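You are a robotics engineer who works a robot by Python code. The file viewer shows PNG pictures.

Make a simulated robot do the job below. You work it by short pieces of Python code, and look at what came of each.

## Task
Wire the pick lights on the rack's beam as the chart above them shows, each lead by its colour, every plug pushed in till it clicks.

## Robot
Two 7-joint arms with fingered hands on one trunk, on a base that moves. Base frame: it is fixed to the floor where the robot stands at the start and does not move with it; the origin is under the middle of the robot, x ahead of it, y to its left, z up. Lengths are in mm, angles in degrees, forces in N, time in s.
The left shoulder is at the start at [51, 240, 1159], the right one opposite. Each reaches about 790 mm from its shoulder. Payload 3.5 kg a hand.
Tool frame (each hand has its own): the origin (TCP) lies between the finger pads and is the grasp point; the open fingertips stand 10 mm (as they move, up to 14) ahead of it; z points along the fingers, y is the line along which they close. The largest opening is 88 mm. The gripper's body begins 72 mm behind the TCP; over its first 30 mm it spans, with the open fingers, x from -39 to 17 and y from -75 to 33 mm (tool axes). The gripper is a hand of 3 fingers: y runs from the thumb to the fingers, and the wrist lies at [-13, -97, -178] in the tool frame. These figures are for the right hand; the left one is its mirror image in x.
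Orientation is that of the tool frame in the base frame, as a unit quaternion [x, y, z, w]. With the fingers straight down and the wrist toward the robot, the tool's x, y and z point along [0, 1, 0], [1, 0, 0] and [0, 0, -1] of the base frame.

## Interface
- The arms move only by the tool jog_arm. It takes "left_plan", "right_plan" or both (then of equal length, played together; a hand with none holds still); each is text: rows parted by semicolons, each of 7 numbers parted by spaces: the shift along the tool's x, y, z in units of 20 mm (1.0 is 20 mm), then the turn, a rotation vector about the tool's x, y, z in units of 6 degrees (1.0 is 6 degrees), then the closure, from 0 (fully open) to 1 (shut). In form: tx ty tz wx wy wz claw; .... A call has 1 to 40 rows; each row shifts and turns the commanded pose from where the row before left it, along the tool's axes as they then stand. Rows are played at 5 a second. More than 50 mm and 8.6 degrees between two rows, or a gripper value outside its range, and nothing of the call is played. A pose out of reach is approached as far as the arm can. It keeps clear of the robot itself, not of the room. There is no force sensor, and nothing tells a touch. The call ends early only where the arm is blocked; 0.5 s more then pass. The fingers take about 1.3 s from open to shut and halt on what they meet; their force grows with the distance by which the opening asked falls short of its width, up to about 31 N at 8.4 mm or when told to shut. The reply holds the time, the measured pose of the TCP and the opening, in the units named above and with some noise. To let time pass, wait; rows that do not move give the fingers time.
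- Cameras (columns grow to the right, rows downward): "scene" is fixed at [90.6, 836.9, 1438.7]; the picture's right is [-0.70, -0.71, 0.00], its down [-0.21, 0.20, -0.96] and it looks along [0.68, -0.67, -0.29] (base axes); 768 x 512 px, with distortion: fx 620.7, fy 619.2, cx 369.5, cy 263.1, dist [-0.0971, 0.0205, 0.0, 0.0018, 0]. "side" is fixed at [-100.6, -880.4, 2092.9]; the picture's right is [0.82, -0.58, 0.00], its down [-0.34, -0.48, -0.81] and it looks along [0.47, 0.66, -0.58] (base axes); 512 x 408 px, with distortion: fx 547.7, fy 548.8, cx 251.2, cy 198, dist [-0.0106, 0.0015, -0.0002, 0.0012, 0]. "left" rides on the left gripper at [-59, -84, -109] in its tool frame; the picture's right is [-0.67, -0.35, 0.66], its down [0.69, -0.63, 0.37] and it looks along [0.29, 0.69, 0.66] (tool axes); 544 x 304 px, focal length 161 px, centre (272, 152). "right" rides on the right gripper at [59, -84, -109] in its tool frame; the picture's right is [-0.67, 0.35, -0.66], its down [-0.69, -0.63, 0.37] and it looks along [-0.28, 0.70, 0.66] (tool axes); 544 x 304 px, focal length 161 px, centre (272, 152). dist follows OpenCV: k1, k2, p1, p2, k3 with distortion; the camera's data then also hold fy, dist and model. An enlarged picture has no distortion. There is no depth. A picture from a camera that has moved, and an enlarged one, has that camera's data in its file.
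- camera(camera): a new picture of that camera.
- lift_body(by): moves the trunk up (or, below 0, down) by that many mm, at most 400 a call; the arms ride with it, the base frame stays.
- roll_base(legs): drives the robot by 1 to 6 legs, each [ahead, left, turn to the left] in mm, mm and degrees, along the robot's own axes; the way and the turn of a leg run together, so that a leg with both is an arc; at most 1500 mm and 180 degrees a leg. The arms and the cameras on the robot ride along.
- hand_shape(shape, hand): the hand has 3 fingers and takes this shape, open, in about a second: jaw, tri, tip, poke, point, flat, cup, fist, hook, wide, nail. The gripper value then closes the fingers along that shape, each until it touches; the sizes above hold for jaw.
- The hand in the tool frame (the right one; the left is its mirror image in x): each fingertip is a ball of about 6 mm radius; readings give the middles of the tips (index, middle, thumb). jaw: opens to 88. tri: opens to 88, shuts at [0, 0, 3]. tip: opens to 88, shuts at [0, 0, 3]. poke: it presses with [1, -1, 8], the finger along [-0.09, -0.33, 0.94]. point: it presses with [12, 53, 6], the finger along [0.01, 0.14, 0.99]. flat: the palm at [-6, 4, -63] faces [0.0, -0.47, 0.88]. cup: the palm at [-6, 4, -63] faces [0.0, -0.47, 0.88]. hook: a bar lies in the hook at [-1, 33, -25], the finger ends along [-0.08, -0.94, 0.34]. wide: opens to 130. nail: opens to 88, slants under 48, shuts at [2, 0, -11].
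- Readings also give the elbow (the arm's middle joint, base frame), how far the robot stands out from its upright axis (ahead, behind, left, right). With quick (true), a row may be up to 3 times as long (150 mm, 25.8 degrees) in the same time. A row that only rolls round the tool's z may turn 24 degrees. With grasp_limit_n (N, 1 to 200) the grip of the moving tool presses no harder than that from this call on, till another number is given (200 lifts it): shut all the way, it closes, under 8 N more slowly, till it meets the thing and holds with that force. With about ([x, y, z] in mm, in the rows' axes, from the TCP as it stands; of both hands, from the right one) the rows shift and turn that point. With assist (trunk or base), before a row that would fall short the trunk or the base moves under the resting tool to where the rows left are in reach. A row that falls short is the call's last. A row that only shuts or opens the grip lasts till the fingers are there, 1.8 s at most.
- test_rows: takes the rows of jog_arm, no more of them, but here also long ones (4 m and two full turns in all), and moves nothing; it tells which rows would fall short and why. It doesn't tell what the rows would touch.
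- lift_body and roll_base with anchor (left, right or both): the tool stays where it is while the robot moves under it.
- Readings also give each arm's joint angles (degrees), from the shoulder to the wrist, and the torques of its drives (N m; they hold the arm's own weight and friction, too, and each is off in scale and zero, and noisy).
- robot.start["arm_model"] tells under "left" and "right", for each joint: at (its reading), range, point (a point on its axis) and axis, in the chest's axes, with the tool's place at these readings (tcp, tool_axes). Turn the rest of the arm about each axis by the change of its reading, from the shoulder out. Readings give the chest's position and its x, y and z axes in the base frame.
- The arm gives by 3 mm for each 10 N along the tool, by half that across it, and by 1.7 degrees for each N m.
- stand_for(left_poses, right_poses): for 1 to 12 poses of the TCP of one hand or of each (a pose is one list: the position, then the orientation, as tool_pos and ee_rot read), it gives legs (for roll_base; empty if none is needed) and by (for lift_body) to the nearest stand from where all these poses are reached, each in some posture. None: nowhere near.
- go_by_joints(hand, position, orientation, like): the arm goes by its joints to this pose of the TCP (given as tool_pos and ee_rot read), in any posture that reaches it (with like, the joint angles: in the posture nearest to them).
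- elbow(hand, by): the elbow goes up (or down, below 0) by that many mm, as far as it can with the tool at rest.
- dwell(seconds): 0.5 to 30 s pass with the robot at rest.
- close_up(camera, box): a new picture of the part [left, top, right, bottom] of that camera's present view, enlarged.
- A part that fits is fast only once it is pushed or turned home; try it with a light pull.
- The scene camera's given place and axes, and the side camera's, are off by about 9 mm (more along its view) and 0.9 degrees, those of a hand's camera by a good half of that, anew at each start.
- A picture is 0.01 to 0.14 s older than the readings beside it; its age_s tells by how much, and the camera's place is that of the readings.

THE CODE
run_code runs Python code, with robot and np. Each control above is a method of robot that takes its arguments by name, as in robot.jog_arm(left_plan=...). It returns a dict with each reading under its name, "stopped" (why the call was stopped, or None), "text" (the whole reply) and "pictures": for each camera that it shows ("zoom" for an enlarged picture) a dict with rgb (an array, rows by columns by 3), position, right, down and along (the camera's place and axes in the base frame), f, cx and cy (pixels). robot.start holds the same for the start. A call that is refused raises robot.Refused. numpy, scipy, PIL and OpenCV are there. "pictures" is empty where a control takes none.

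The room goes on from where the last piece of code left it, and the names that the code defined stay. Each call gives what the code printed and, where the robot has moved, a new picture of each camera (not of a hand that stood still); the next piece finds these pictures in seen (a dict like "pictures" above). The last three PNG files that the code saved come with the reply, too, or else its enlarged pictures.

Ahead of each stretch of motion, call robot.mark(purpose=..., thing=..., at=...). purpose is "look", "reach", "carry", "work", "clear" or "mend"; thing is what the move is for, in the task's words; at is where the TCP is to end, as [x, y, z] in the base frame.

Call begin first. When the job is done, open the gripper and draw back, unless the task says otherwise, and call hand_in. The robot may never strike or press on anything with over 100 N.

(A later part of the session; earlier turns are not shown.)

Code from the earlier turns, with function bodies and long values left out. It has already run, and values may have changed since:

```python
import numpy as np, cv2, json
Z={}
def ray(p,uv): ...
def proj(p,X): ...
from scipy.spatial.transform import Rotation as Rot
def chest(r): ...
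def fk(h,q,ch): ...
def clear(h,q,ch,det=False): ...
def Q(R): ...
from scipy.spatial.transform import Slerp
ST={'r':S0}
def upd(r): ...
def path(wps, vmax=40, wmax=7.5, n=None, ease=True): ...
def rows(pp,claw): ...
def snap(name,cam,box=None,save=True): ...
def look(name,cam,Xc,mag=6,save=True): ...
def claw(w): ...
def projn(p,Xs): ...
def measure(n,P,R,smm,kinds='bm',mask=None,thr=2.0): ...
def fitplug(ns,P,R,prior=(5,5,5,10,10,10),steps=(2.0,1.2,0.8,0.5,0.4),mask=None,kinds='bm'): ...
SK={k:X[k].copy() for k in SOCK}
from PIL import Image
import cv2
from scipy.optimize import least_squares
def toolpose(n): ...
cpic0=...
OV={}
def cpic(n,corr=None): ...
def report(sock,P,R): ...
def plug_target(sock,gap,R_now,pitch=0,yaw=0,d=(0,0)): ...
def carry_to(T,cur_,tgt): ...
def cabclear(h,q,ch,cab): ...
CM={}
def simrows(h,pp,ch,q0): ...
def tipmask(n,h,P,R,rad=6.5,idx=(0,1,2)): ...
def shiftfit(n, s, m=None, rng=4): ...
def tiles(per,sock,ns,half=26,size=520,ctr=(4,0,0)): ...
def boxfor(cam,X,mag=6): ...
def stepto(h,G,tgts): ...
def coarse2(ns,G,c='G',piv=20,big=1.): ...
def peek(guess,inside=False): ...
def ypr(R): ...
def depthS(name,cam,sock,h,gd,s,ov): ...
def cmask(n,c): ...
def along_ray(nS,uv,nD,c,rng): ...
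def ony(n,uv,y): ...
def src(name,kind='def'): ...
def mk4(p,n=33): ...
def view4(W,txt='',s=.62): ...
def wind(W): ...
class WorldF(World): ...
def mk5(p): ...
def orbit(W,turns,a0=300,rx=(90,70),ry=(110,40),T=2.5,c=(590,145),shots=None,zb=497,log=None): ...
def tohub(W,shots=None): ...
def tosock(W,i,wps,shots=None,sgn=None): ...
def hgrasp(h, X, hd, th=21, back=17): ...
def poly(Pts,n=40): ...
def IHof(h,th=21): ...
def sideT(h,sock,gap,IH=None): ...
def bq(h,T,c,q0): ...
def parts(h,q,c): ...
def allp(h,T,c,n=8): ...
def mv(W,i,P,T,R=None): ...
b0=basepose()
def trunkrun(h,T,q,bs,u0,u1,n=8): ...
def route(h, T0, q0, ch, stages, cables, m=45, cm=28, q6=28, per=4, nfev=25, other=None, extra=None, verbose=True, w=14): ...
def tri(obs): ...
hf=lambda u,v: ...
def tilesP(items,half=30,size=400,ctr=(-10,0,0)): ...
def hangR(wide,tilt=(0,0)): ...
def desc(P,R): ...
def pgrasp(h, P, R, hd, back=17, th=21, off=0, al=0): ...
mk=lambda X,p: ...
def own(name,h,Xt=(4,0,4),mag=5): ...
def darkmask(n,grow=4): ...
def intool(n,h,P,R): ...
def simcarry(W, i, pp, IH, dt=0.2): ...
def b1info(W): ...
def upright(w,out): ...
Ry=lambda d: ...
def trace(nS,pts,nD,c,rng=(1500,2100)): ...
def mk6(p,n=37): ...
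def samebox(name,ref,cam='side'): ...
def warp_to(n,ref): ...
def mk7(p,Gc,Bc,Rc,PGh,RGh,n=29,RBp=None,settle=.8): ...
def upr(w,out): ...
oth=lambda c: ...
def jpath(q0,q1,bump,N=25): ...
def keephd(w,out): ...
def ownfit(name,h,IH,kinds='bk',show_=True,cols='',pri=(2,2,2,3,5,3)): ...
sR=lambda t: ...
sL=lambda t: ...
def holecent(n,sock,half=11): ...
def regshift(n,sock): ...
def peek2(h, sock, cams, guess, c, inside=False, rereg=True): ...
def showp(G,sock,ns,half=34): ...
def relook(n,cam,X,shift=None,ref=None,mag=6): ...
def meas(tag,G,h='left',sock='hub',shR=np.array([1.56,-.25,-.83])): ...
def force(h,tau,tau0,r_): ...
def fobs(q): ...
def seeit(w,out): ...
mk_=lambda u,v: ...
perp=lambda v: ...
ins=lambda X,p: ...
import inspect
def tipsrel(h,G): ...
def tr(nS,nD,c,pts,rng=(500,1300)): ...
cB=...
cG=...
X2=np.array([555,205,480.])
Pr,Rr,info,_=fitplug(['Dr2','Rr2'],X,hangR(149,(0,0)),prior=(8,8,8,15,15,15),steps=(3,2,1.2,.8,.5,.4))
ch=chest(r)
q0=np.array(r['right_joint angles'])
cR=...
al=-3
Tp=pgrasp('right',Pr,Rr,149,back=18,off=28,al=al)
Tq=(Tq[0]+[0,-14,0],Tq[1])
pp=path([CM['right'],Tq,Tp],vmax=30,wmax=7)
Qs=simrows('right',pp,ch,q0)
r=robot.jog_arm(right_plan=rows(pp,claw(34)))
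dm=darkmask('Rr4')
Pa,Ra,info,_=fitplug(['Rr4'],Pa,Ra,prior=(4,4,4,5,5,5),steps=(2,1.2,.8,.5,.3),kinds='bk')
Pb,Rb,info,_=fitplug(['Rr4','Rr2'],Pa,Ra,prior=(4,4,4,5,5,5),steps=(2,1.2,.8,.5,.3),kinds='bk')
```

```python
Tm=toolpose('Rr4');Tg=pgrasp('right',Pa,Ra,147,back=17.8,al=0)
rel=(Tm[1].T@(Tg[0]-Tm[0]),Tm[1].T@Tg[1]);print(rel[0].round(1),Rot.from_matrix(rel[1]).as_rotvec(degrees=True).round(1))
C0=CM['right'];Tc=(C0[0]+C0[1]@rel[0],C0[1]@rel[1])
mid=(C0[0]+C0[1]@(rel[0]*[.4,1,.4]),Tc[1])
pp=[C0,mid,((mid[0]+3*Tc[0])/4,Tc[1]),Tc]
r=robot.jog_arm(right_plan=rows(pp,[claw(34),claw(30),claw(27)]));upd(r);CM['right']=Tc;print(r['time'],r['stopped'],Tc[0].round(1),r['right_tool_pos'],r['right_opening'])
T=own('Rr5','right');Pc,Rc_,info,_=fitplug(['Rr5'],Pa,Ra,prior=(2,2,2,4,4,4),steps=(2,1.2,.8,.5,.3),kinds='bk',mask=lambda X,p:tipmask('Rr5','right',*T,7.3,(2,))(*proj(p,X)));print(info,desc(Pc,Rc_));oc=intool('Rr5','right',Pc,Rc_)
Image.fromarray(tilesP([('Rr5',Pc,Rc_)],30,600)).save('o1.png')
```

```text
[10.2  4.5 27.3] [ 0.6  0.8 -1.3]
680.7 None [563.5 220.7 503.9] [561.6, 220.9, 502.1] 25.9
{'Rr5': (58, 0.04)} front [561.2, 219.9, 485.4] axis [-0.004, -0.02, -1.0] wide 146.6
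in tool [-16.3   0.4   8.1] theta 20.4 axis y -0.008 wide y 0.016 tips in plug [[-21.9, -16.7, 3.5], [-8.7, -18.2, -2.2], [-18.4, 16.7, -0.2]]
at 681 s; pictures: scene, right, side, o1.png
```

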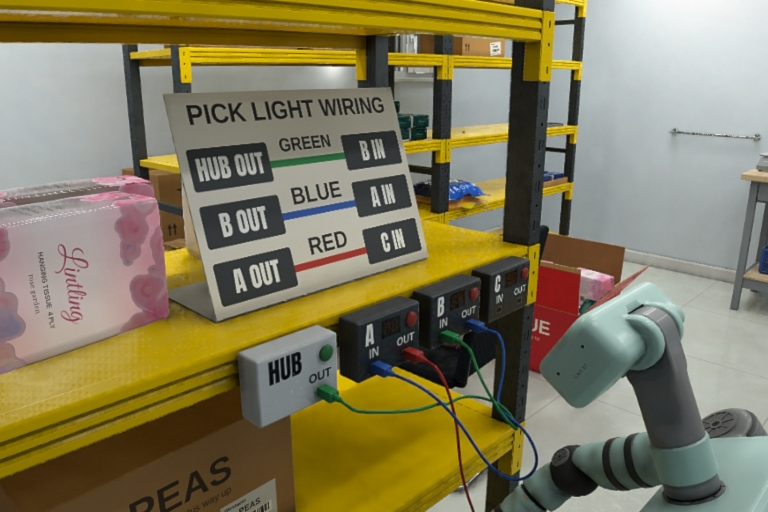

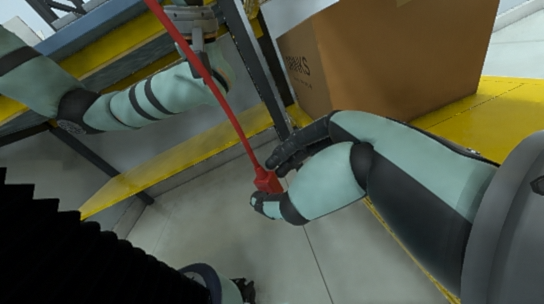

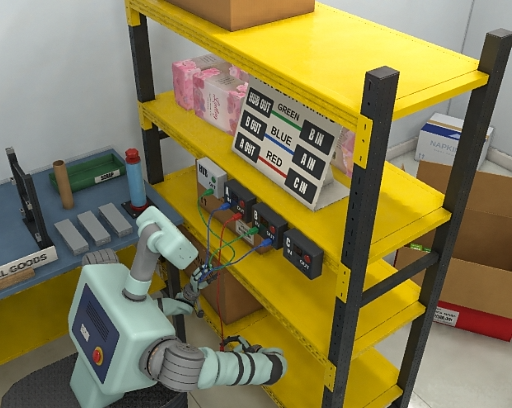

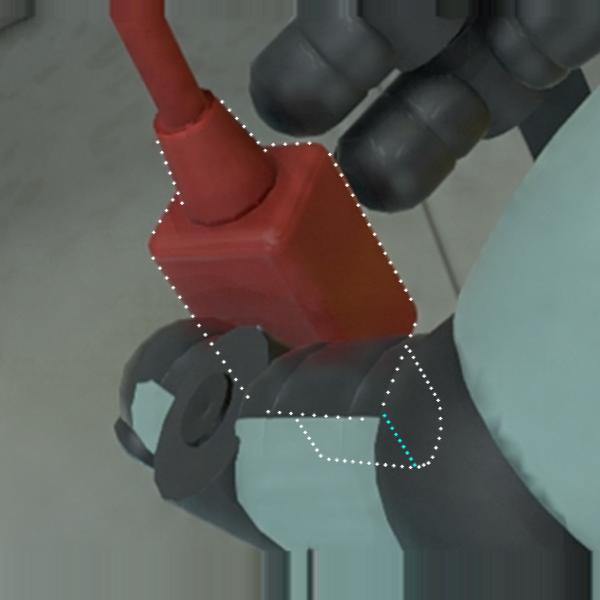

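```python
C0=CM['right'];C1=(C0[0]+[0,0,0.6],C0[1])
r=robot.jog_arm(right_plan=rows([C0,C1,C1],[claw(18),1]),grasp_limit_n=14);upd(r);CM['right']=C1;print(r['time'],r['stopped'],r['right_tool_pos'],r['right_opening'],r['right_fingertips'])
def ownR(n,IH,pri=(2,2,2,3,5,3)):
    T=own(n,'right');tm=tipmask(n,'right',*T,7.3,(0,1,2));cm=~cmask(n,'R');cm=cv2.erode(cm.astype(np.uint8),np.ones((15,15),np.uint8))
    P,R,info,_=fitplug([n],T[0]+T[1]@IH[0],T[1]@IH[1],prior=pri,steps=(2,1.2,.8,.5,.3),kinds='bk',mask=lambda X,p:bool(tipmask(n,'right',*T,7.3,(2,))(*proj(p,X))) or X is None);print(info,desc(P,R));o=intool(n,'right',P,R)
    Image.fromarray(tilesP([(n,P,R)],30,600)).save('o1.png');return o
IHr=ownR('Rr6',oc)
```

```text
681.9 None [562.9, 218.0, 504.4] 12.8 [[5.7, 14.6, 3.9], [-9.0, 9.8, 3.8], [0.5, -15.4, 3.6]]
{'Rr6': (34, 0.11)} front [557.5, 215.9, 486.7] axis [-0.066, 0.038, -0.997] wide 147.2
in tool [-14.3  -3.7   7.2] theta 25.1 axis y 0.008 wide y 0.009 tips in plug [[-19.3, -18.4, 5.7], [-6.1, -13.5, -0.7], [-15.0, 11.7, 2.9]]
at 682 s; pictures: scene, right, side, o1.png
```

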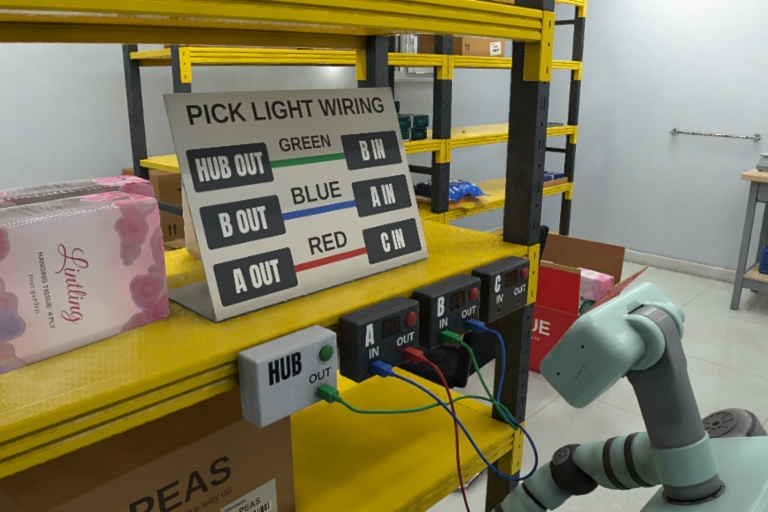

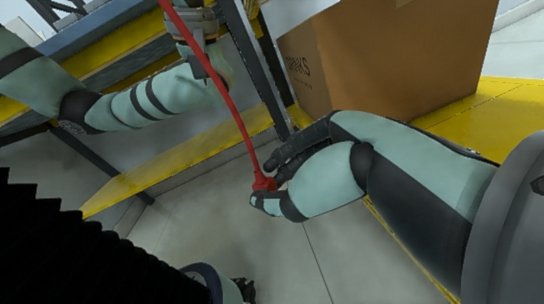

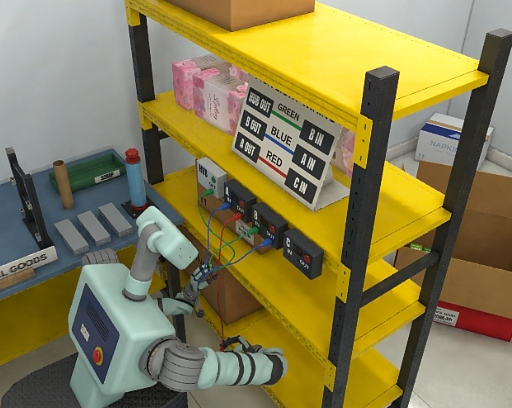

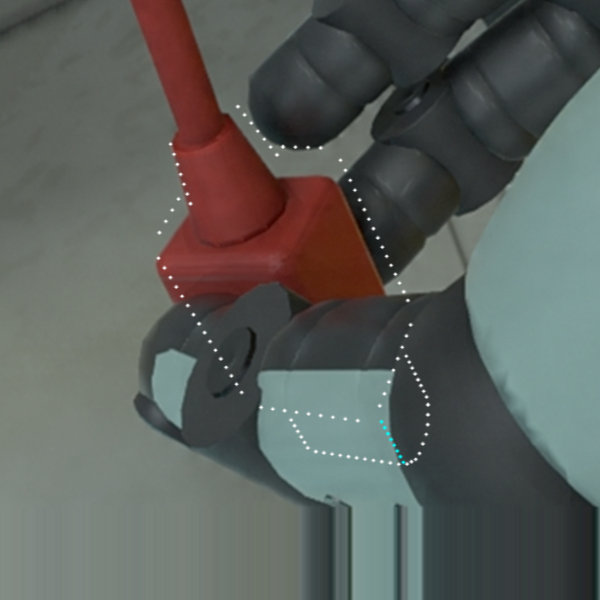

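```python
r=robot.camera(camera='right');print(r.get('time'),r.get('right_fingertips'),r.get('right_opening'))
own('Rr7','right');Image.fromarray(cv2.resize(Z['Rr7']['rgb'],None,fx=2,fy=2,interpolation=cv2.INTER_CUBIC)).save('o1.png')
snap('Dr7','side',[222-43,350-34,222+43,350+34])
```

```text
None None None
at 683 s; pictures: o1.png, Dr7.png
```

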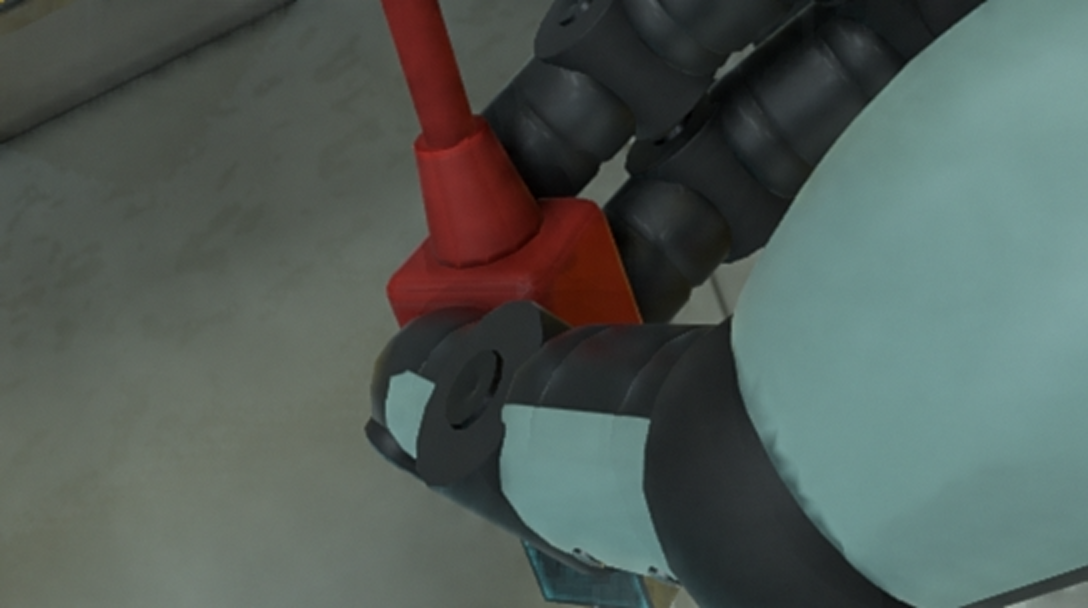

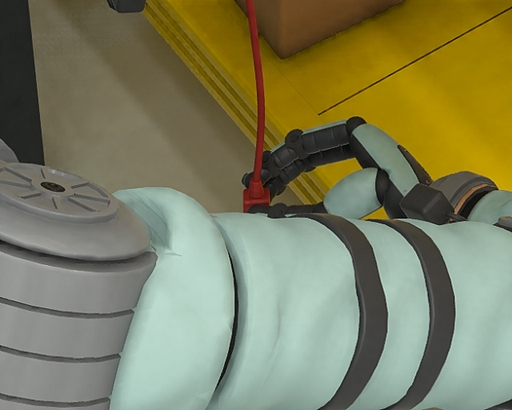

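```python
r=robot.dwell(seconds=0.5);upd(r);print(r['right_opening'],r['right_fingertips'],r['right_tool_pos'])
def ownR(n,IH,pri=(2,2,2,3,5,5),multi=True):
    T=own(n,'right');tm=tipmask(n,'right',*T,7.3,(2,));red=cv2.dilate(cmask(n,'R').astype(np.uint8),np.ones((7,7),np.uint8))
    best=None
    for dy in ((0,-3,3) if multi else (0,)):
      for rz in ((0,-8,8) if multi else (0,)):
        Ri=Rot.from_euler('z',rz,degrees=True).as_matrix()@IH[1];c=IH[0]-IH[1][:,0]*18+[0,dy,0];Pi=c+Ri[:,0]*18
        P,R,info,_=fitplug([n],T[0]+T[1]@Pi,T[1]@Ri,prior=pri,steps=(2,1.2,.8,.5,.3),kinds='bk',mask=lambda X,p:bool(tm(*proj(p,X))))
        sc=info[n][0]/(0.1+(info[n][1] or 9))
        if best is None or sc>best[0]:best=(sc,P,R,info)
    _,P,R,info=best;print(info,desc(P,R));o=intool(n,'right',P,R)
    Image.fromarray(tilesP([(n,P,R)],30,600)).save('o1.png');return o
IHr=ownR('Rr8',(oc[0]+[0,-2,0],oc[1]))
```

```text
11.3 [[4.9, 10.3, 1.9], [-9.6, 7.3, 4.2], [1.2, -13.1, 1.5]] [562.9, 218.0, 504.4]
{'Rr8': (40, 0.02)} front [556.1, 217.3, 483.5] axis [-0.149, -0.0, -0.989] wide 144.3
in tool [-16.6  -3.1  10.1] theta 28.0 axis y -0.070 wide y 0.059 tips in plug [[-23.7, -11.6, 3.5], [-9.6, -9.9, -1.4], [-19.0, 11.4, 0.0]]
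at 683 s; pictures: scene, side, o1.png
```

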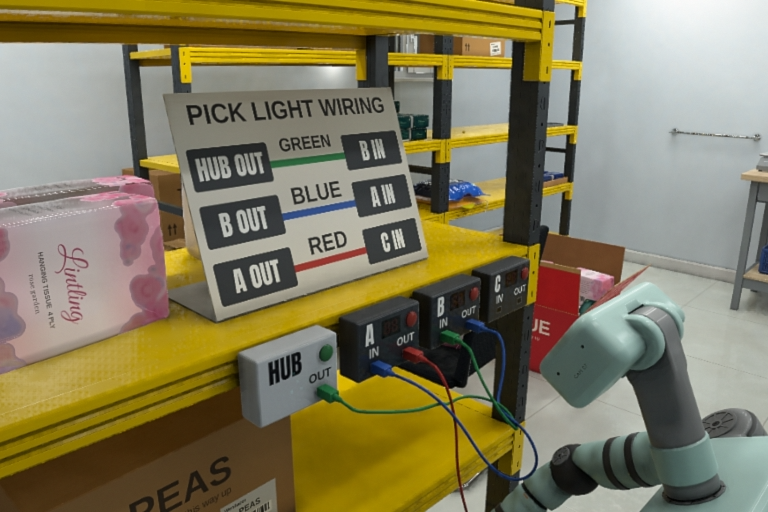

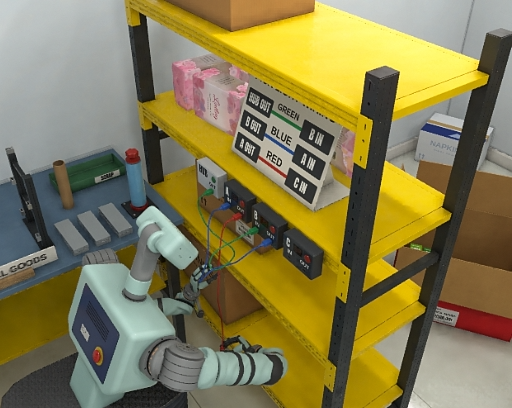

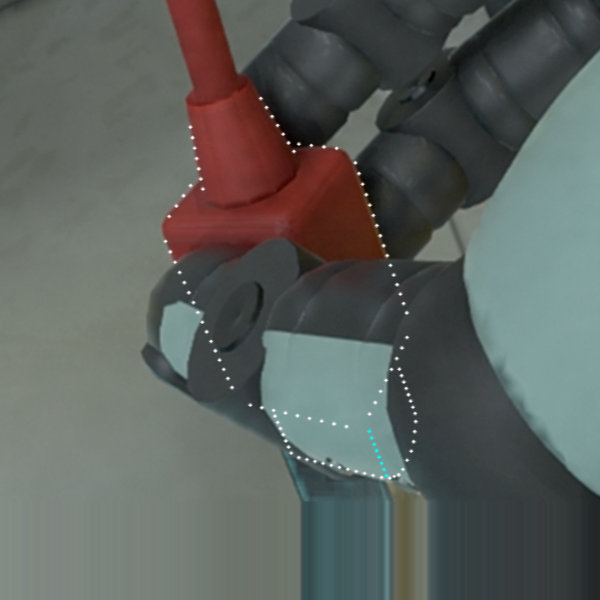

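```python
T=own('Rr9','right',Xt=(14,-3,10),mag=4.2)
Image.fromarray(cv2.resize(np.clip(Z['Rr9']['rgb']*1.7,0,255).astype(np.uint8),None,fx=2,fy=2,interpolation=cv2.INTER_CUBIC)).save('o2.png')
items=[]
for rz in (0,7,-7):
    Ri=Rot.from_euler('z',rz,degrees=True).as_matrix()@IHr[1];c=IHr[0]-IHr[1][:,0]*24;Pi=c+Ri[:,0]*24;items.append(('Rr9',T[0]+T[1]@Pi,T[1]@Ri));print(rz,Ri[:,0].round(2))
Image.fromarray(tilesP(items,32,420)).save('o1.png')
```

```text
0 [-0.88 -0.07  0.47]
7 [-0.87 -0.18  0.47]
-7 [-0.88  0.04  0.47]
at 683 s; pictures: o2.png, o1.png
```

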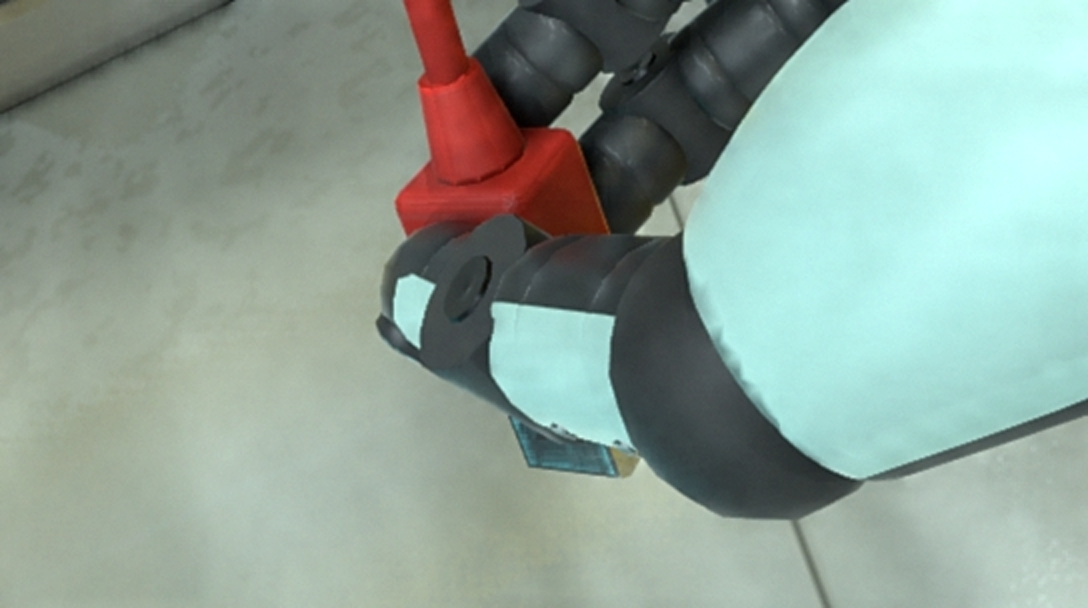

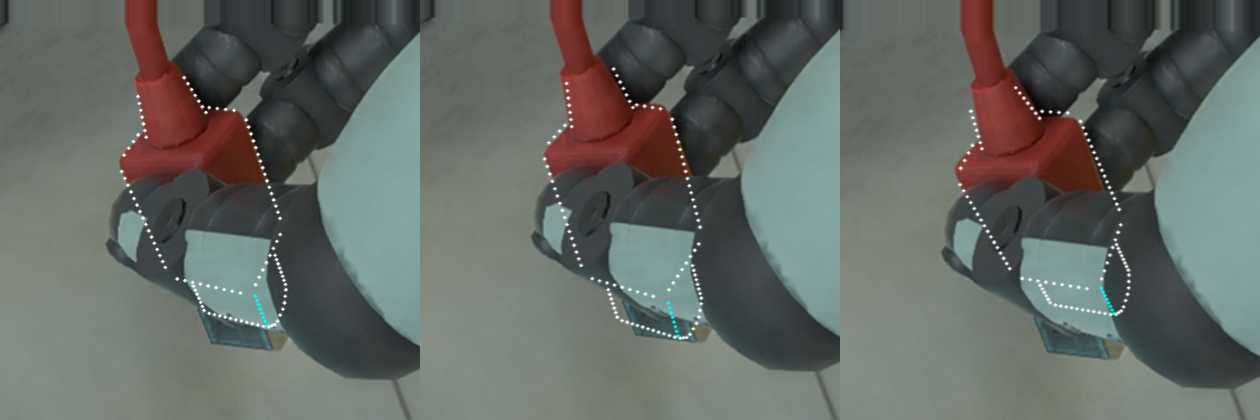

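```python
from PIL import ImageDraw
im=Image.new('L',(1088,608),0);ImageDraw.Draw(im).polygon([(370,300),(385,235),(430,214),(520,205),(560,228),(700,225),(1087,200),(1087,607),(700,607),(645,462),(600,452),(540,440),(505,424),(400,365)],fill=255)
MK=np.array(im)[::2,::2]>0
def mk(X,p):
    u,v=proj(p,X);return bool(MK[int(np.clip(v,0,303)),int(np.clip(u,0,543))])
Ri=IHof('right',20)[1];Ri=Rot.from_euler('z',10,degrees=True).as_matrix()@Rot.from_euler('y',-8,degrees=True).as_matrix()@IHr[1];c=IHr[0]-IHr[1][:,0]*24;Pi=c+Ri[:,0]*24
P,R,info,_=fitplug(['Rr9'],T[0]+T[1]@Pi,T[1]@Ri,prior=(3,3,3,6,6,6),steps=(3,2,1.2,.8,.5,.3),kinds='bkm',mask=mk);print(info,desc(P,R));IHr=intool('Rr9','right',P,R)
Image.fromarray(tilesP([('Rr9',P,R)],32,700)).save('o1.png')
```

```text
{'Rr9': (53, 0.06)} front [556.3, 212.9, 484.0] axis [-0.141, -0.188, -0.972] wide 148.2
in tool [-17.   -6.7   7.7] theta 21.8 axis y -0.224 wide y -0.008 tips in plug [[-25.7, -11.6, 2.6], [-11.1, -11.8, -0.6], [-17.2, 10.5, 1.1]]
at 683 s; pictures: o1.png
```

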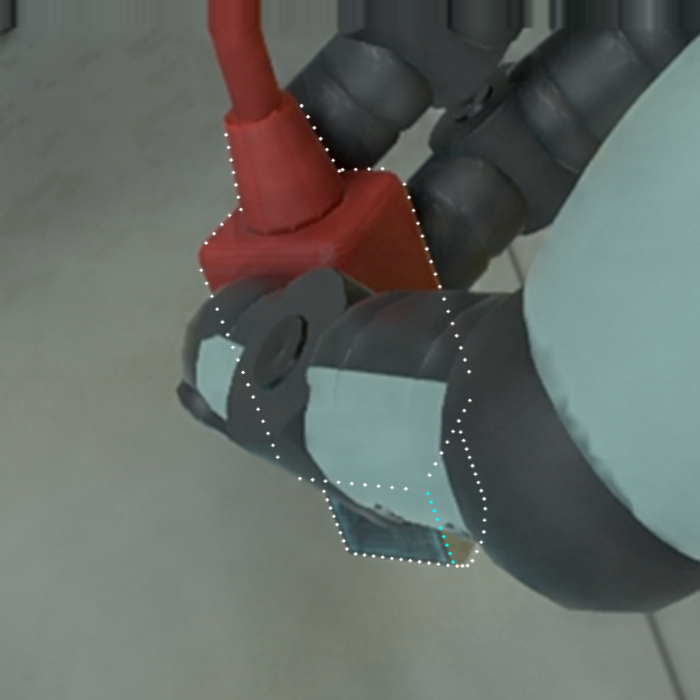

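```python
r=ST['r'];ch=chest(r);q0=np.array(r['right_joint angles'])
Tf=sideT('right','Cin',18,IHr);print(Tf[0].round(1),Tf[1].round(2))
sl=Slerp([0,1],Rot.from_matrix([CM['right'][1],Tf[1]]))
Ra1=hgrasp('right',X2,108)[1]@Rot.from_euler('z',-30,degrees=True).as_matrix();print('back',(Ra1@-IHr[1][:,0]).round(2),(hgrasp('right',X2,108)[1]@Rot.from_euler('z',30,degrees=True).as_matrix()@-IHr[1][:,0]).round(2))
for s in (0,.25,.5,.75,1):Rs=sl(s).as_matrix();print(s,'back',(Rs@-IHr[1][:,0]).round(2),'z',Rs[:,2].round(2))
```

```text
[ 600.3  -13.6 1068.5] [[-0.91 -0.22  0.36]
 [ 0.37 -0.01  0.93]
 [-0.2   0.97  0.09]]
back [-0.24 -0.1   0.97] [0.64 0.11 0.76]
0 back [0.14 0.19 0.97] z [-0.79  0.5  -0.35]
0.25 back [-0.25 -0.02  0.97] z [-0.5   0.72 -0.49]
0.5 back [-0.63 -0.14  0.77] z [-0.16  0.88 -0.44]
0.75 back [-0.9  -0.13  0.41] z [ 0.15  0.96 -0.23]
1 back [-1. -0.  0.] z [0.36 0.93 0.09]
at 683 s; pictures: none, as the robot has not moved
```

```python
w1=(np.array([555,110,570.]),sl(.45).as_matrix());w2=(np.array([572,15,930.]),sl(.8).as_matrix())
st=[('w',w1,.05,.08),('t',b0,45,240),('w',w2,.02,.04),('w',Tf,None,None)]
wp,out=route('right',CM['right'],q0,ch,st,[cB,cG],nfev=12)
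print([ (w[0].round(),(w[1]@-IHr[1][:,0]).round(2)) for w in wp if w is not None])
```

```text
[72, 44, -90, 77, -4, 50, 81] [560, 166, 538] z [-0.56, 0.68, -0.47] el [485, -199, 771] (95, 10, 'shelf') [246, 266]
   [56, 55, -74, 87, -4, 55, 54] [556, 111, 571] z [-0.29, 0.84, -0.46] el [424, -261, 761] (87, 12, 'post') [251, 276]
   [54, 47, -78, 75, -5, 63, 56] [556, 111, 690] z [-0.29, 0.84, -0.46] el [402, -235, 884] (73, 12, 'shelf') [215, 241]
   [52, 39, -82, 60, -7, 71, 57] [556, 111, 796] z [-0.29, 0.84, -0.46] el [381, -201, 994] (84, 12, 'shelf') [138, 140]
   [46, 49, -71, 73, -4, 74, 41] [564, 67, 863] z [-0.07, 0.93, -0.37] el [351, -252, 1006] (85, 12, 'post') [97, 103]
   [40, 55, -61, 79, -2, 81, 27] [572, 24, 930] z [0.13, 0.97, -0.21] el [326, -280, 1014] (87, 12, 'post') [88, 106]
   [38, 58, -53, 84, 2, 81, 19] [586, 5, 999] z [0.26, 0.96, -0.07] el [317, -293, 1025] (53, 19, 'lights') [67, 124]
   [38, 59, -45, 87, 5, 82, 12] [600, -14, 1069] z [0.36, 0.93, 0.09] el [316, -298, 1032] (40, 14, 'lights') [77, 141]
[(array([556., 111., 571.]), array([-0.53, -0.15,  0.84])), (array([572.,  24., 930.]), array([-0.9 , -0.17,  0.39])), (array([ 600.,  -14., 1069.]), array([-1., -0.,  0.]))]
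at 683 s; pictures: none, as the robot has not moved
```

```python
robot.mark(purpose='carry',thing='red plug to C IN',at=Tf[0].tolist())
pp=path([CM['right'],wp[0]],vmax=30,wmax=7.5)
r=robot.jog_arm(right_plan=rows(pp,1));upd(r);CM['right']=wp[0];print(r['time'],r['stopped'],r['right_tool_pos'],r['right_joint angles'],r['right_opening'],r['right_fingertips'])
if r['stopped'] is None and r['right_opening']>6:
    r=robot.lift_body(by=195);upd(r);print(r['time'],r['stopped'],r['right_tool_pos'],r['right_joint angles'],r['right_fingertips'],r['left_tool_pos'],chest(r)[0])
    T=own('Rr10','right',Xt=(14,-3,10),mag=4.2)
    P,R,info,_=fitplug(['Rr10'],T[0]+T[1]@IHr[0],T[1]@IHr[1],prior=(3,3,3,6,6,6),steps=(3,2,1.2,.8,.5,.3),kinds='bkm',mask=mk);print(info,desc(P,R));IHr2=intool('Rr10','right',P,R)
    Image.fromarray(tilesP([('Rr10',P,R)],32,600)).save('o1.png')
```

```text
686.1 None [557.1, 109.7, 570.4] [55.9, 54.7, -73.6, 88.1, -4.7, 54.6, 55.1] 9.2 [[4.9, 10.3, 1.9], [-9.6, 7.3, 4.2], [0.2, -13.1, 2.2]]
689.1 None [556.1, 111.1, 765.2] [46.9, 33.1, -73.5, 51.1, -19.3, 76.1, 58.3] [[4.9, 8.3, 1.6], [-9.6, 7.3, 4.2], [0.2, -13.1, 2.2]] [619.7, 344.2, 949.1] [ 117.1  168.2 1163.2]
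{'Rr10': (50, 0.05)} front [564.6, 111.2, 746.1] axis [0.559, 0.126, -0.82] wide 125.5
in tool [-18.2  -6.9   7.2] theta 19.7 axis y -0.211 wide y -0.021 tips in plug [[-26.3, -10.0, 2.3], [-11.9, -12.0, -0.2], [-17.3, 10.0, 1.7]]
at 689 s; pictures: scene, right, left, side, o1.png
```

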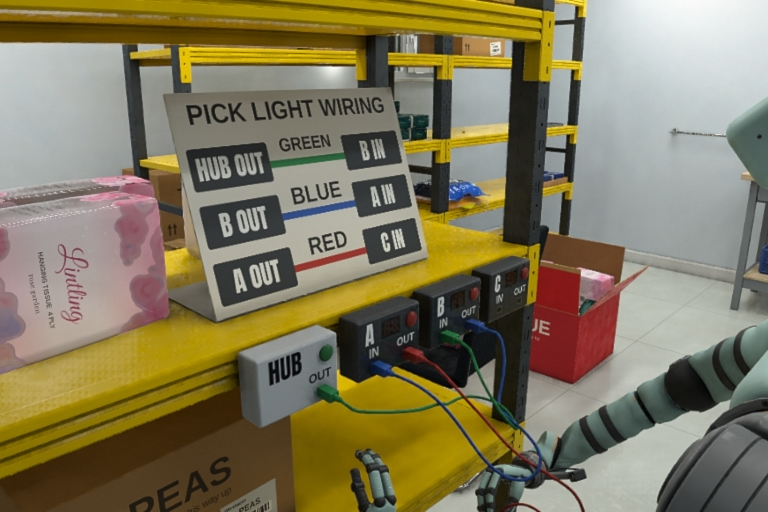

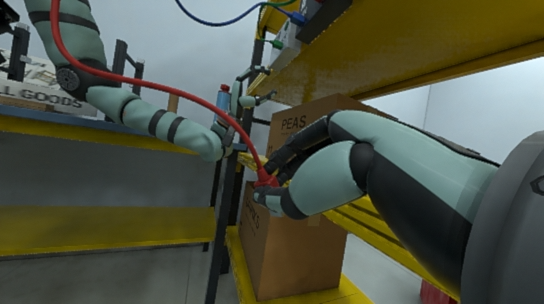

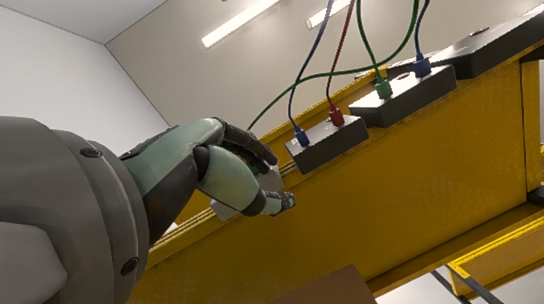

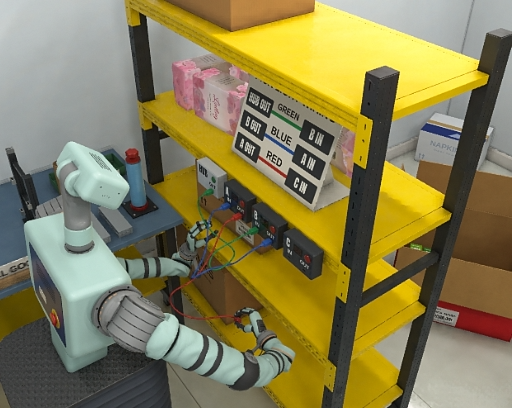

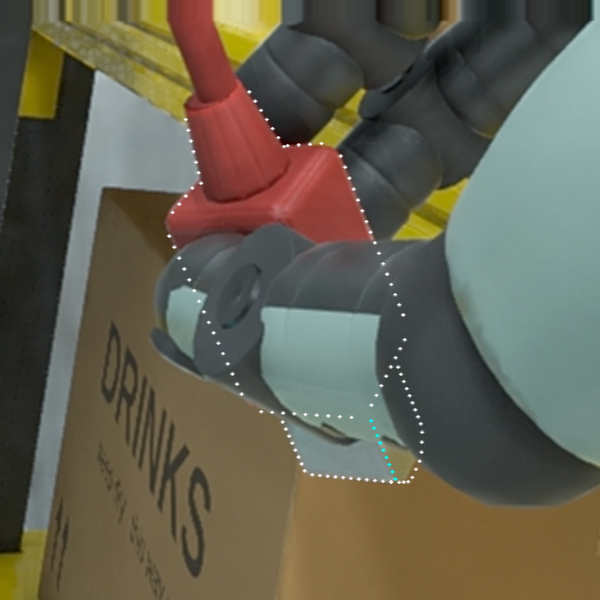

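```python
CM['right']=(CM['right'][0]+[0,0,195],CM['right'][1]);CM['left']=(CM['left'][0]+[0,0,195],CM['left'][1])
r=ST['r'];ch=chest(r);q0=np.array(r['right_joint angles'])
Tf=sideT('right','Cin',18,IHr2)
w2=(np.array([570,25,925.]),wp[2][1]);w3=(Tf[0]+[-16,3,-35],Slerp([0,1],Rot.from_matrix([w2[1],Tf[1]]))(.85).as_matrix())
pp=path([CM['right'],w2,w3,Tf],vmax=36,wmax=7);Qs=simrows('right',pp,ch,q0)
cl=[(clear('right',q,ch,True)[0],round(cabclear('right',q,ch,cB))) for q in Qs];print(cl,Qs[-1].round())
tx=robot.test_rows(right_plan=rows(pp,1))['text'][:22];print(tx)
if tx.startswith('every') and min(c[0] for c in cl)>20:
    r=robot.jog_arm(right_plan=rows(pp,1));upd(r);CM['right']=Tf;print(r['time'],r['stopped'],Tf[0].round(1),r['right_tool_pos'],r['right_joint angles'],r['right_opening'],r['right_fingertips'])
    T=own('Rr11','right',Xt=(14,-3,10),mag=4.2)
    P,R,info,_=fitplug(['Rr11'],T[0]+T[1]@IHr2[0],T[1]@IHr2[1],prior=(3,3,3,6,6,6),steps=(3,2,1.2,.8,.5,.3),kinds='bkm',mask=mk);print(info,desc(P,R));IHr3=intool('Rr11','right',P,R);report('Cin',P,R)
    X=SK['Cin']+np.array([-22,0,0])
    cams=[('scene',boxfor('scene',X),'Sb1',(0,1)),('left',boxfor('left',X),'Lb2',(2,))]
    G,d,q_,ns=peek2('right','Cin',cams,(P,R),'R',False,rereg=False)
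    Image.fromarray(tiles({**{n:G for n in ns},'Rr11':(P,R)},'Cin',ns+['Rr11'],36,500,(4,0,0))).save('o1.png')
```

```text
[(75, 157), (79, 154), (85, 147), (86, 127), (87, 112), (88, 101), (89, 94), (88, 87), (72, 80), (62, 75), (58, 74), (48, 76), (38, 77)] [ 34.  54. -36.  86.  -3.  81.  21.]
every row is in reach

692.0 None [ 599.4  -13.4 1068.8] [600.6, -16.3, 1069.8] [33.9, 54.0, -34.1, 86.8, -4.4, 80.2, 22.6] 8.6 [[4.6, 9.1, 3.0], [-9.3, 7.8, 4.2], [0.2, -13.1, 2.2]]
{'Rr11': (49, 0.05)} front [619.9, -16.3, 1065.0] axis [0.999, -0.037, -0.036] wide 87.8
in tool [-18.9  -7.8   6.4] theta 16.8 axis y -0.244 wide y -0.019 tips in plug [[-26.9, -10.7, 3.3], [-13.3, -12.7, 0.4], [-17.6, 9.9, 1.7]]
nose-socket [-18.06, -4.21, -1.67] yaw -2.4  nose-up -2.1  roll -89.5
25 ([90, 33], 0.12) theta 18.1 nose-socket [-16.3, -4.08, -0.78] yaw -0.8  nose-up -3.2  roll -90.3
at 692 s; pictures: scene, right, side, o1.png
```

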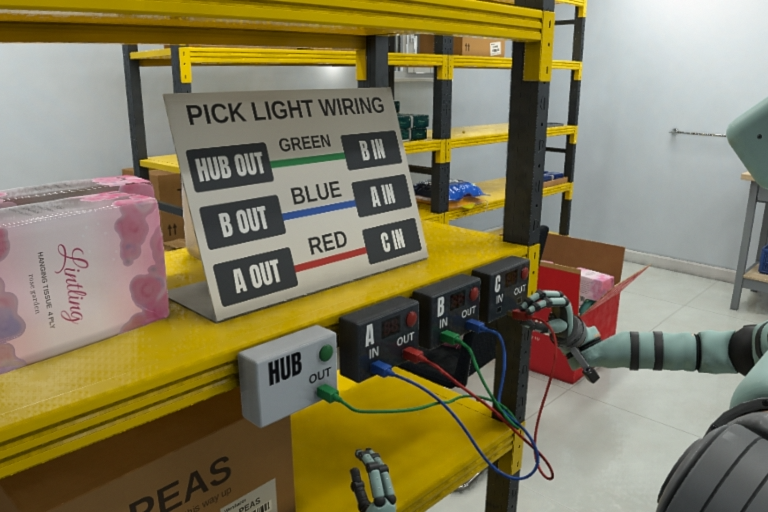

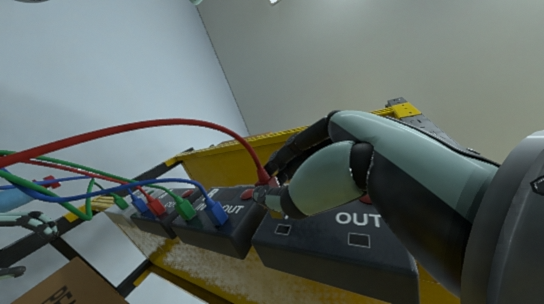

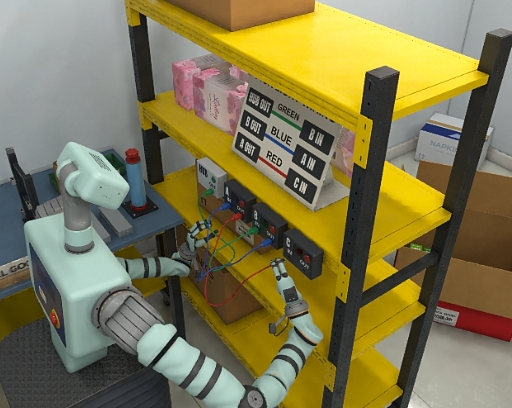

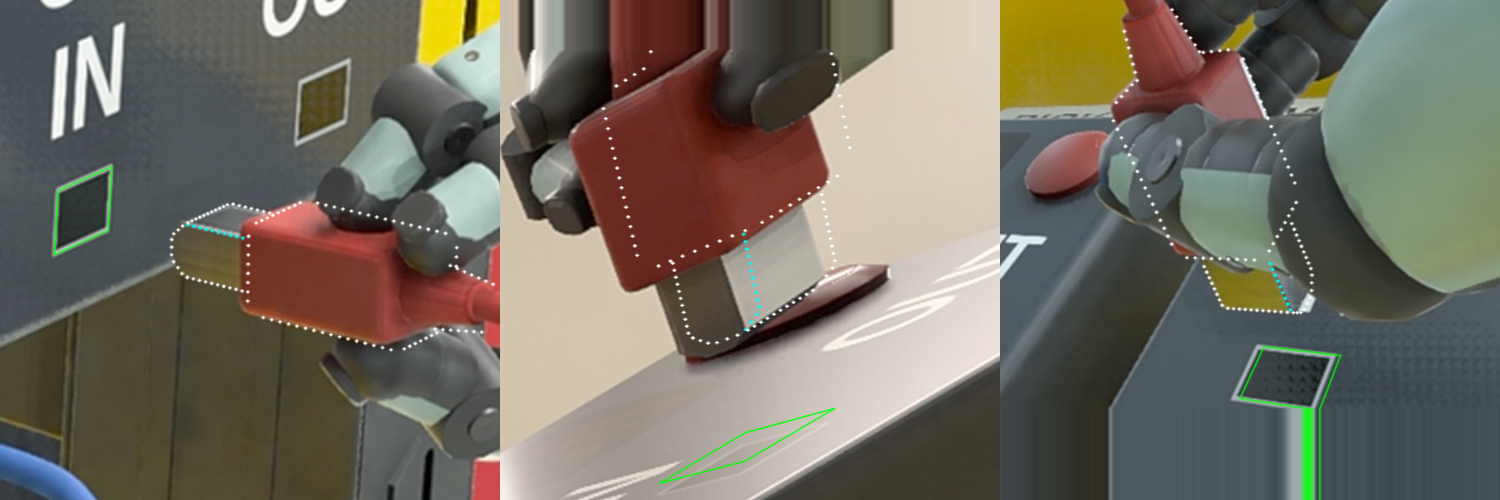

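```python
def regS(n,s,m=None,rng=4):
    OV.pop(n,None);sh=0
    for k in range(2):
        d_=shiftfit(n,s,m,rng if k==0 else 1);p=cpic(n);OV[n]=(p['position']+d_,np.stack([p['right'],p['down'],p['along']],1));sh=sh+d_
    return sh
def peek3(guess,tag,inside=False,ownreg=True,useleft=True):
    nS,nL,nR='Sc'+tag,'Lc'+tag,'Rc'+tag;X=(guess[0]+SK['Cin'])/2
    look(nS,'scene',X,6,save=False);OV[nS]=OV['Sg5'];look(nL,'left',X+[-6,0,0],6,save=False);look(nR,'right',X+[-4,0,0],3.6,save=False)
    T=toolpose(nR)
    if 'LREG' not in ST:sh=regS(nL,'Cin');ST['LREG']=OV[nL];print('left shift',sh.round(2))
    OV[nL]=ST['LREG']
    if ownreg:ST['RSH']=regS(nR,'Cin');print('own shift',ST['RSH'].round(2))
    else:p=cpic(nR);OV[nR]=(p['position']+ST['RSH'],np.stack([p['right'],p['down'],p['along']],1))
    p9=cpic('Rr9');T9=toolpose('Rr9');pR=cpic0(nR)
    def mR(u,v):
        o,dv=ray(pR,np.array([u,v],float));Xw=o+dv*150;u9,v9=proj(p9,T9[0]+T9[1]@(T[1].T@(Xw-T[0])));return bool(MK[int(np.clip(v9,0,303)),int(np.clip(u9,0,543))])
    masks={nS:tipmask(nS,'right',*T,7.3,(0,1)),nR:mR}
    if useleft:masks[nL]=tipmask(nL,'right',*T,7.3,(2,))
    x=np.zeros(6);P0,R0=guess;pics={n:cpic(n) for n in masks};pr=np.array([3,3,3,4,4,4.]);g=lambda x:(P0+R0@x[:3],R0@Rot.from_rotvec(x[3:],degrees=True).as_matrix())
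    for s in (2.5,1.6,1.,.55):
        Ms={n:measure(n,*g(x),s,'bmck',(lambda m:(lambda X,p:(inside and X[0]>SK['Cin'][0]-.8) or m(*proj(p,X))))(masks[n])) for n in masks};sc=max(.2,s/3)
        A={n:[np.array([m[i] for m in Ms[n]]) for i in range(4)] for n in masks if Ms[n]}
        def ee(x):
            P,R=g(x);return np.concatenate([((projn(pics[n],P+A[n][0]@R.T)[0]-A[n][1])*A[n][2]).sum(1)*A[n][3] for n in A])
        def res(x):
            e=ee(x)/sc;return np.concatenate([np.sign(e)*np.sqrt(np.log1p(e*e)),x/pr])
        x=least_squares(res,x,max_nfev=8,xtol=1e-3,ftol=1e-3).x
    G=g(x);print([len(Ms[n]) for n in masks],round(float(np.median(np.abs(ee(x)))),2),'theta %.1f'%np.degrees(np.arcsin(G[1][:,0]@T[1][:,2])),end=' ');d=report('Cin',*G)
    return G,d,[nS,nL,nR]
def show3(G,ns):Image.fromarray(tiles({n:G for n in ns},'Cin',ns,34,520,(4,0,0))).save('o1.png')
G,d,ns=peek3((P+[0.5,0.5,-0.5],R),'1');show3(G,ns)
```

```text
left shift [-4.78  1.02  1.4 ]
own shift [ 0.45 -0.06 -0.15]
[77, 43, 72] 0.16 theta 16.2 nose-socket [-17.93, -3.75, -0.79] yaw -2.3  nose-up -3.9  roll -88.3
at 692 s; pictures: o1.png
```

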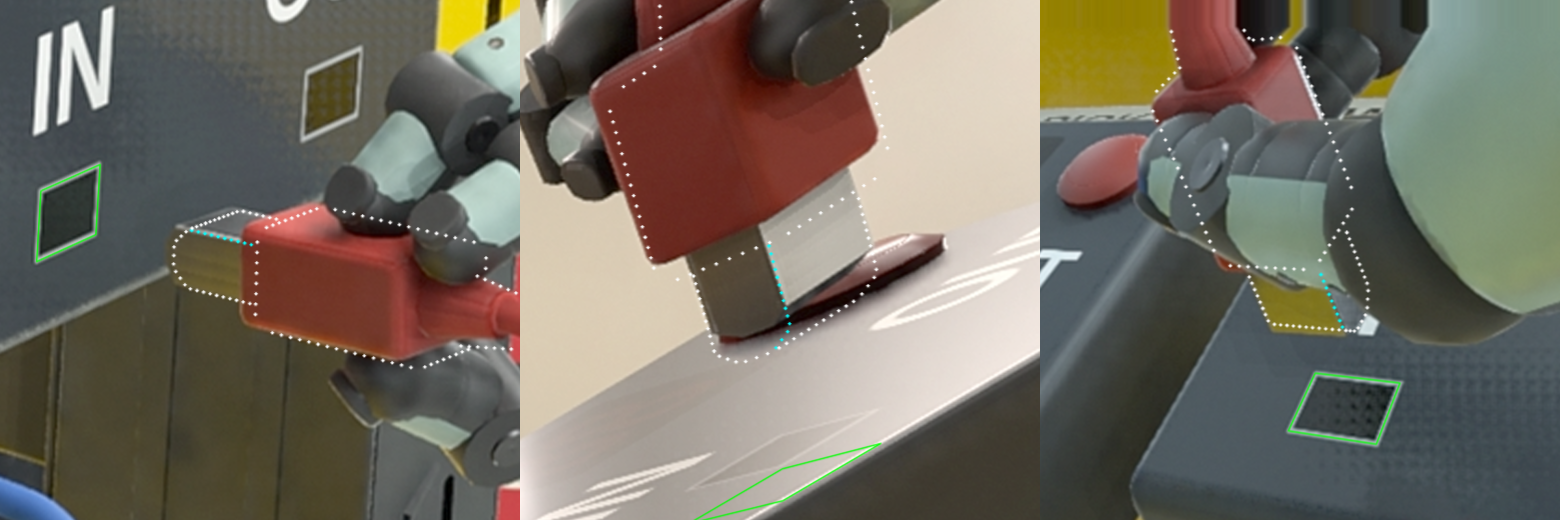

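```python
sh=regS('Lc1','Cin',rng=1.6);print(sh.round(2));ST['LREG']=OV['Lc1']
G,d,ns=peek3((G[0]+[1,1,0.5],G[1]),'2');G,d,ns=peek3(G,'2');show3(G,ns)
```

```text
[-0.85  2.41  0.09]
own shift [ 0.47  0.07 -0.24]
[95, 52, 99] 0.12 theta 14.1 nose-socket [-16.65, -3.89, -0.97] yaw -4.2  nose-up -5.4  roll -88.4
own shift [ 0.45 -0.06 -0.15]
[95, 52, 99] 0.14 theta 14.1 nose-socket [-16.68, -3.95, -0.91] yaw -4.2  nose-up -5.4  roll -88.8
at 692 s; pictures: o1.png
```

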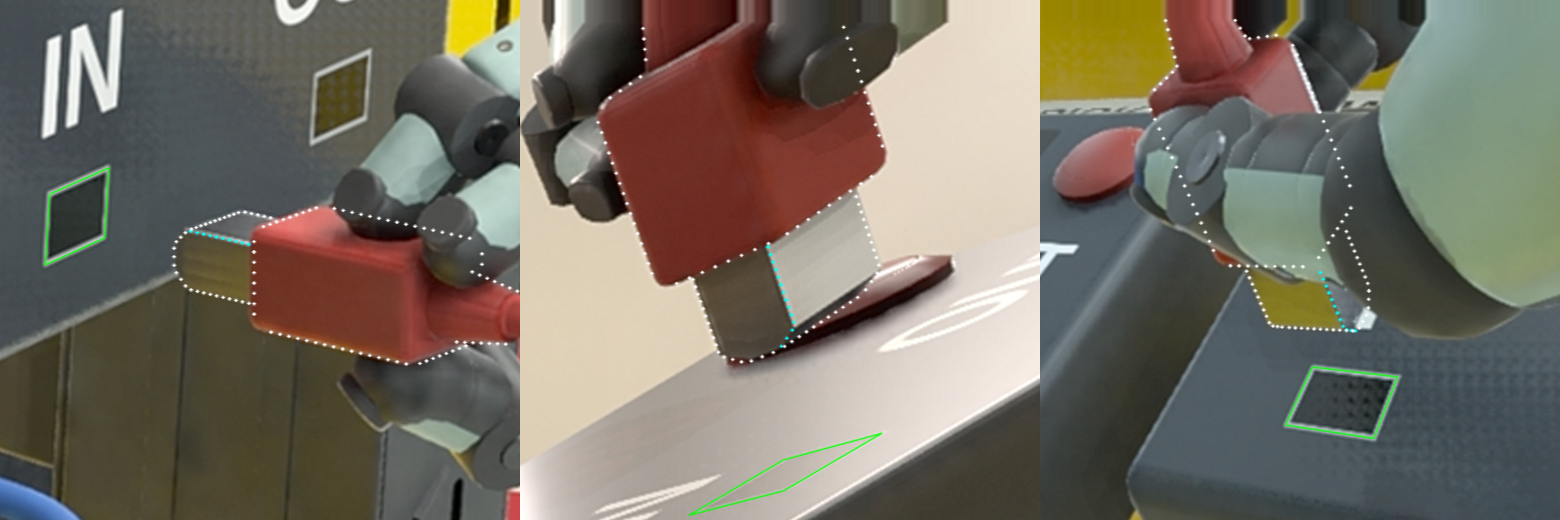

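```python
r=ST['r'];ch=chest(r);q0=np.array(r['right_joint angles'])
for g_ in (5,-6,-13):
    Tt=carry_to(CM['right'],G,plug_target('Cin',g_,G[1],pitch=-1,yaw=-1));q=simrows('right',[Tt],ch,q0)[0];print(g_,Tt[0].round(),q.round(),clear('right',q,ch,True),fk('right',q,ch)[2][5].round())
tg=plug_target('Cin',5,G[1],pitch=-1,yaw=-1);report('Cin',*tg)
Gt=stepto('right',G,[tg])
G,d,ns=peek3(Gt,'3');show3(G,ns);tipsrel('right',G)
```

```text
5 [ 611.  -11. 1067.] [ 39.  51. -36.  77. -12.  90.  21.] (22, 14, 'lights') [ 603. -184.  961.]
-6 [ 622.  -11. 1067.] [ 41.  49. -37.  74. -13.  91.  21.] (14, 17, 'lights') [ 614. -184.  961.]
-13 [ 629.  -11. 1067.] [ 43.  48. -37.  72. -14.  92.  21.] (7, 17, 'lights') [ 621. -184.  961.]
nose-socket [-5.0, 0.0, 0.0] yaw -1.0  nose-up -1.0  roll -90.0
   t 693.3 None [609.0, -13.0, 1067.3] [[4.7, 9.0, 1.9], [-9.3, 7.8, 4.2], [0.2, -13.1, 2.2]]
own shift [ 1.43  0.42 -0.74]
[96, 55, 107] 0.09 theta 14.3 nose-socket [-5.38, 0.26, -1.06] yaw -1.0  nose-up -1.7  roll -89.1
[[-29.9, 2.2, 9.4], [-16.0, 0.6, 12.1], [-19.5, 1.5, -10.6]]
at 694 s; pictures: scene, right, side, o1.png
```

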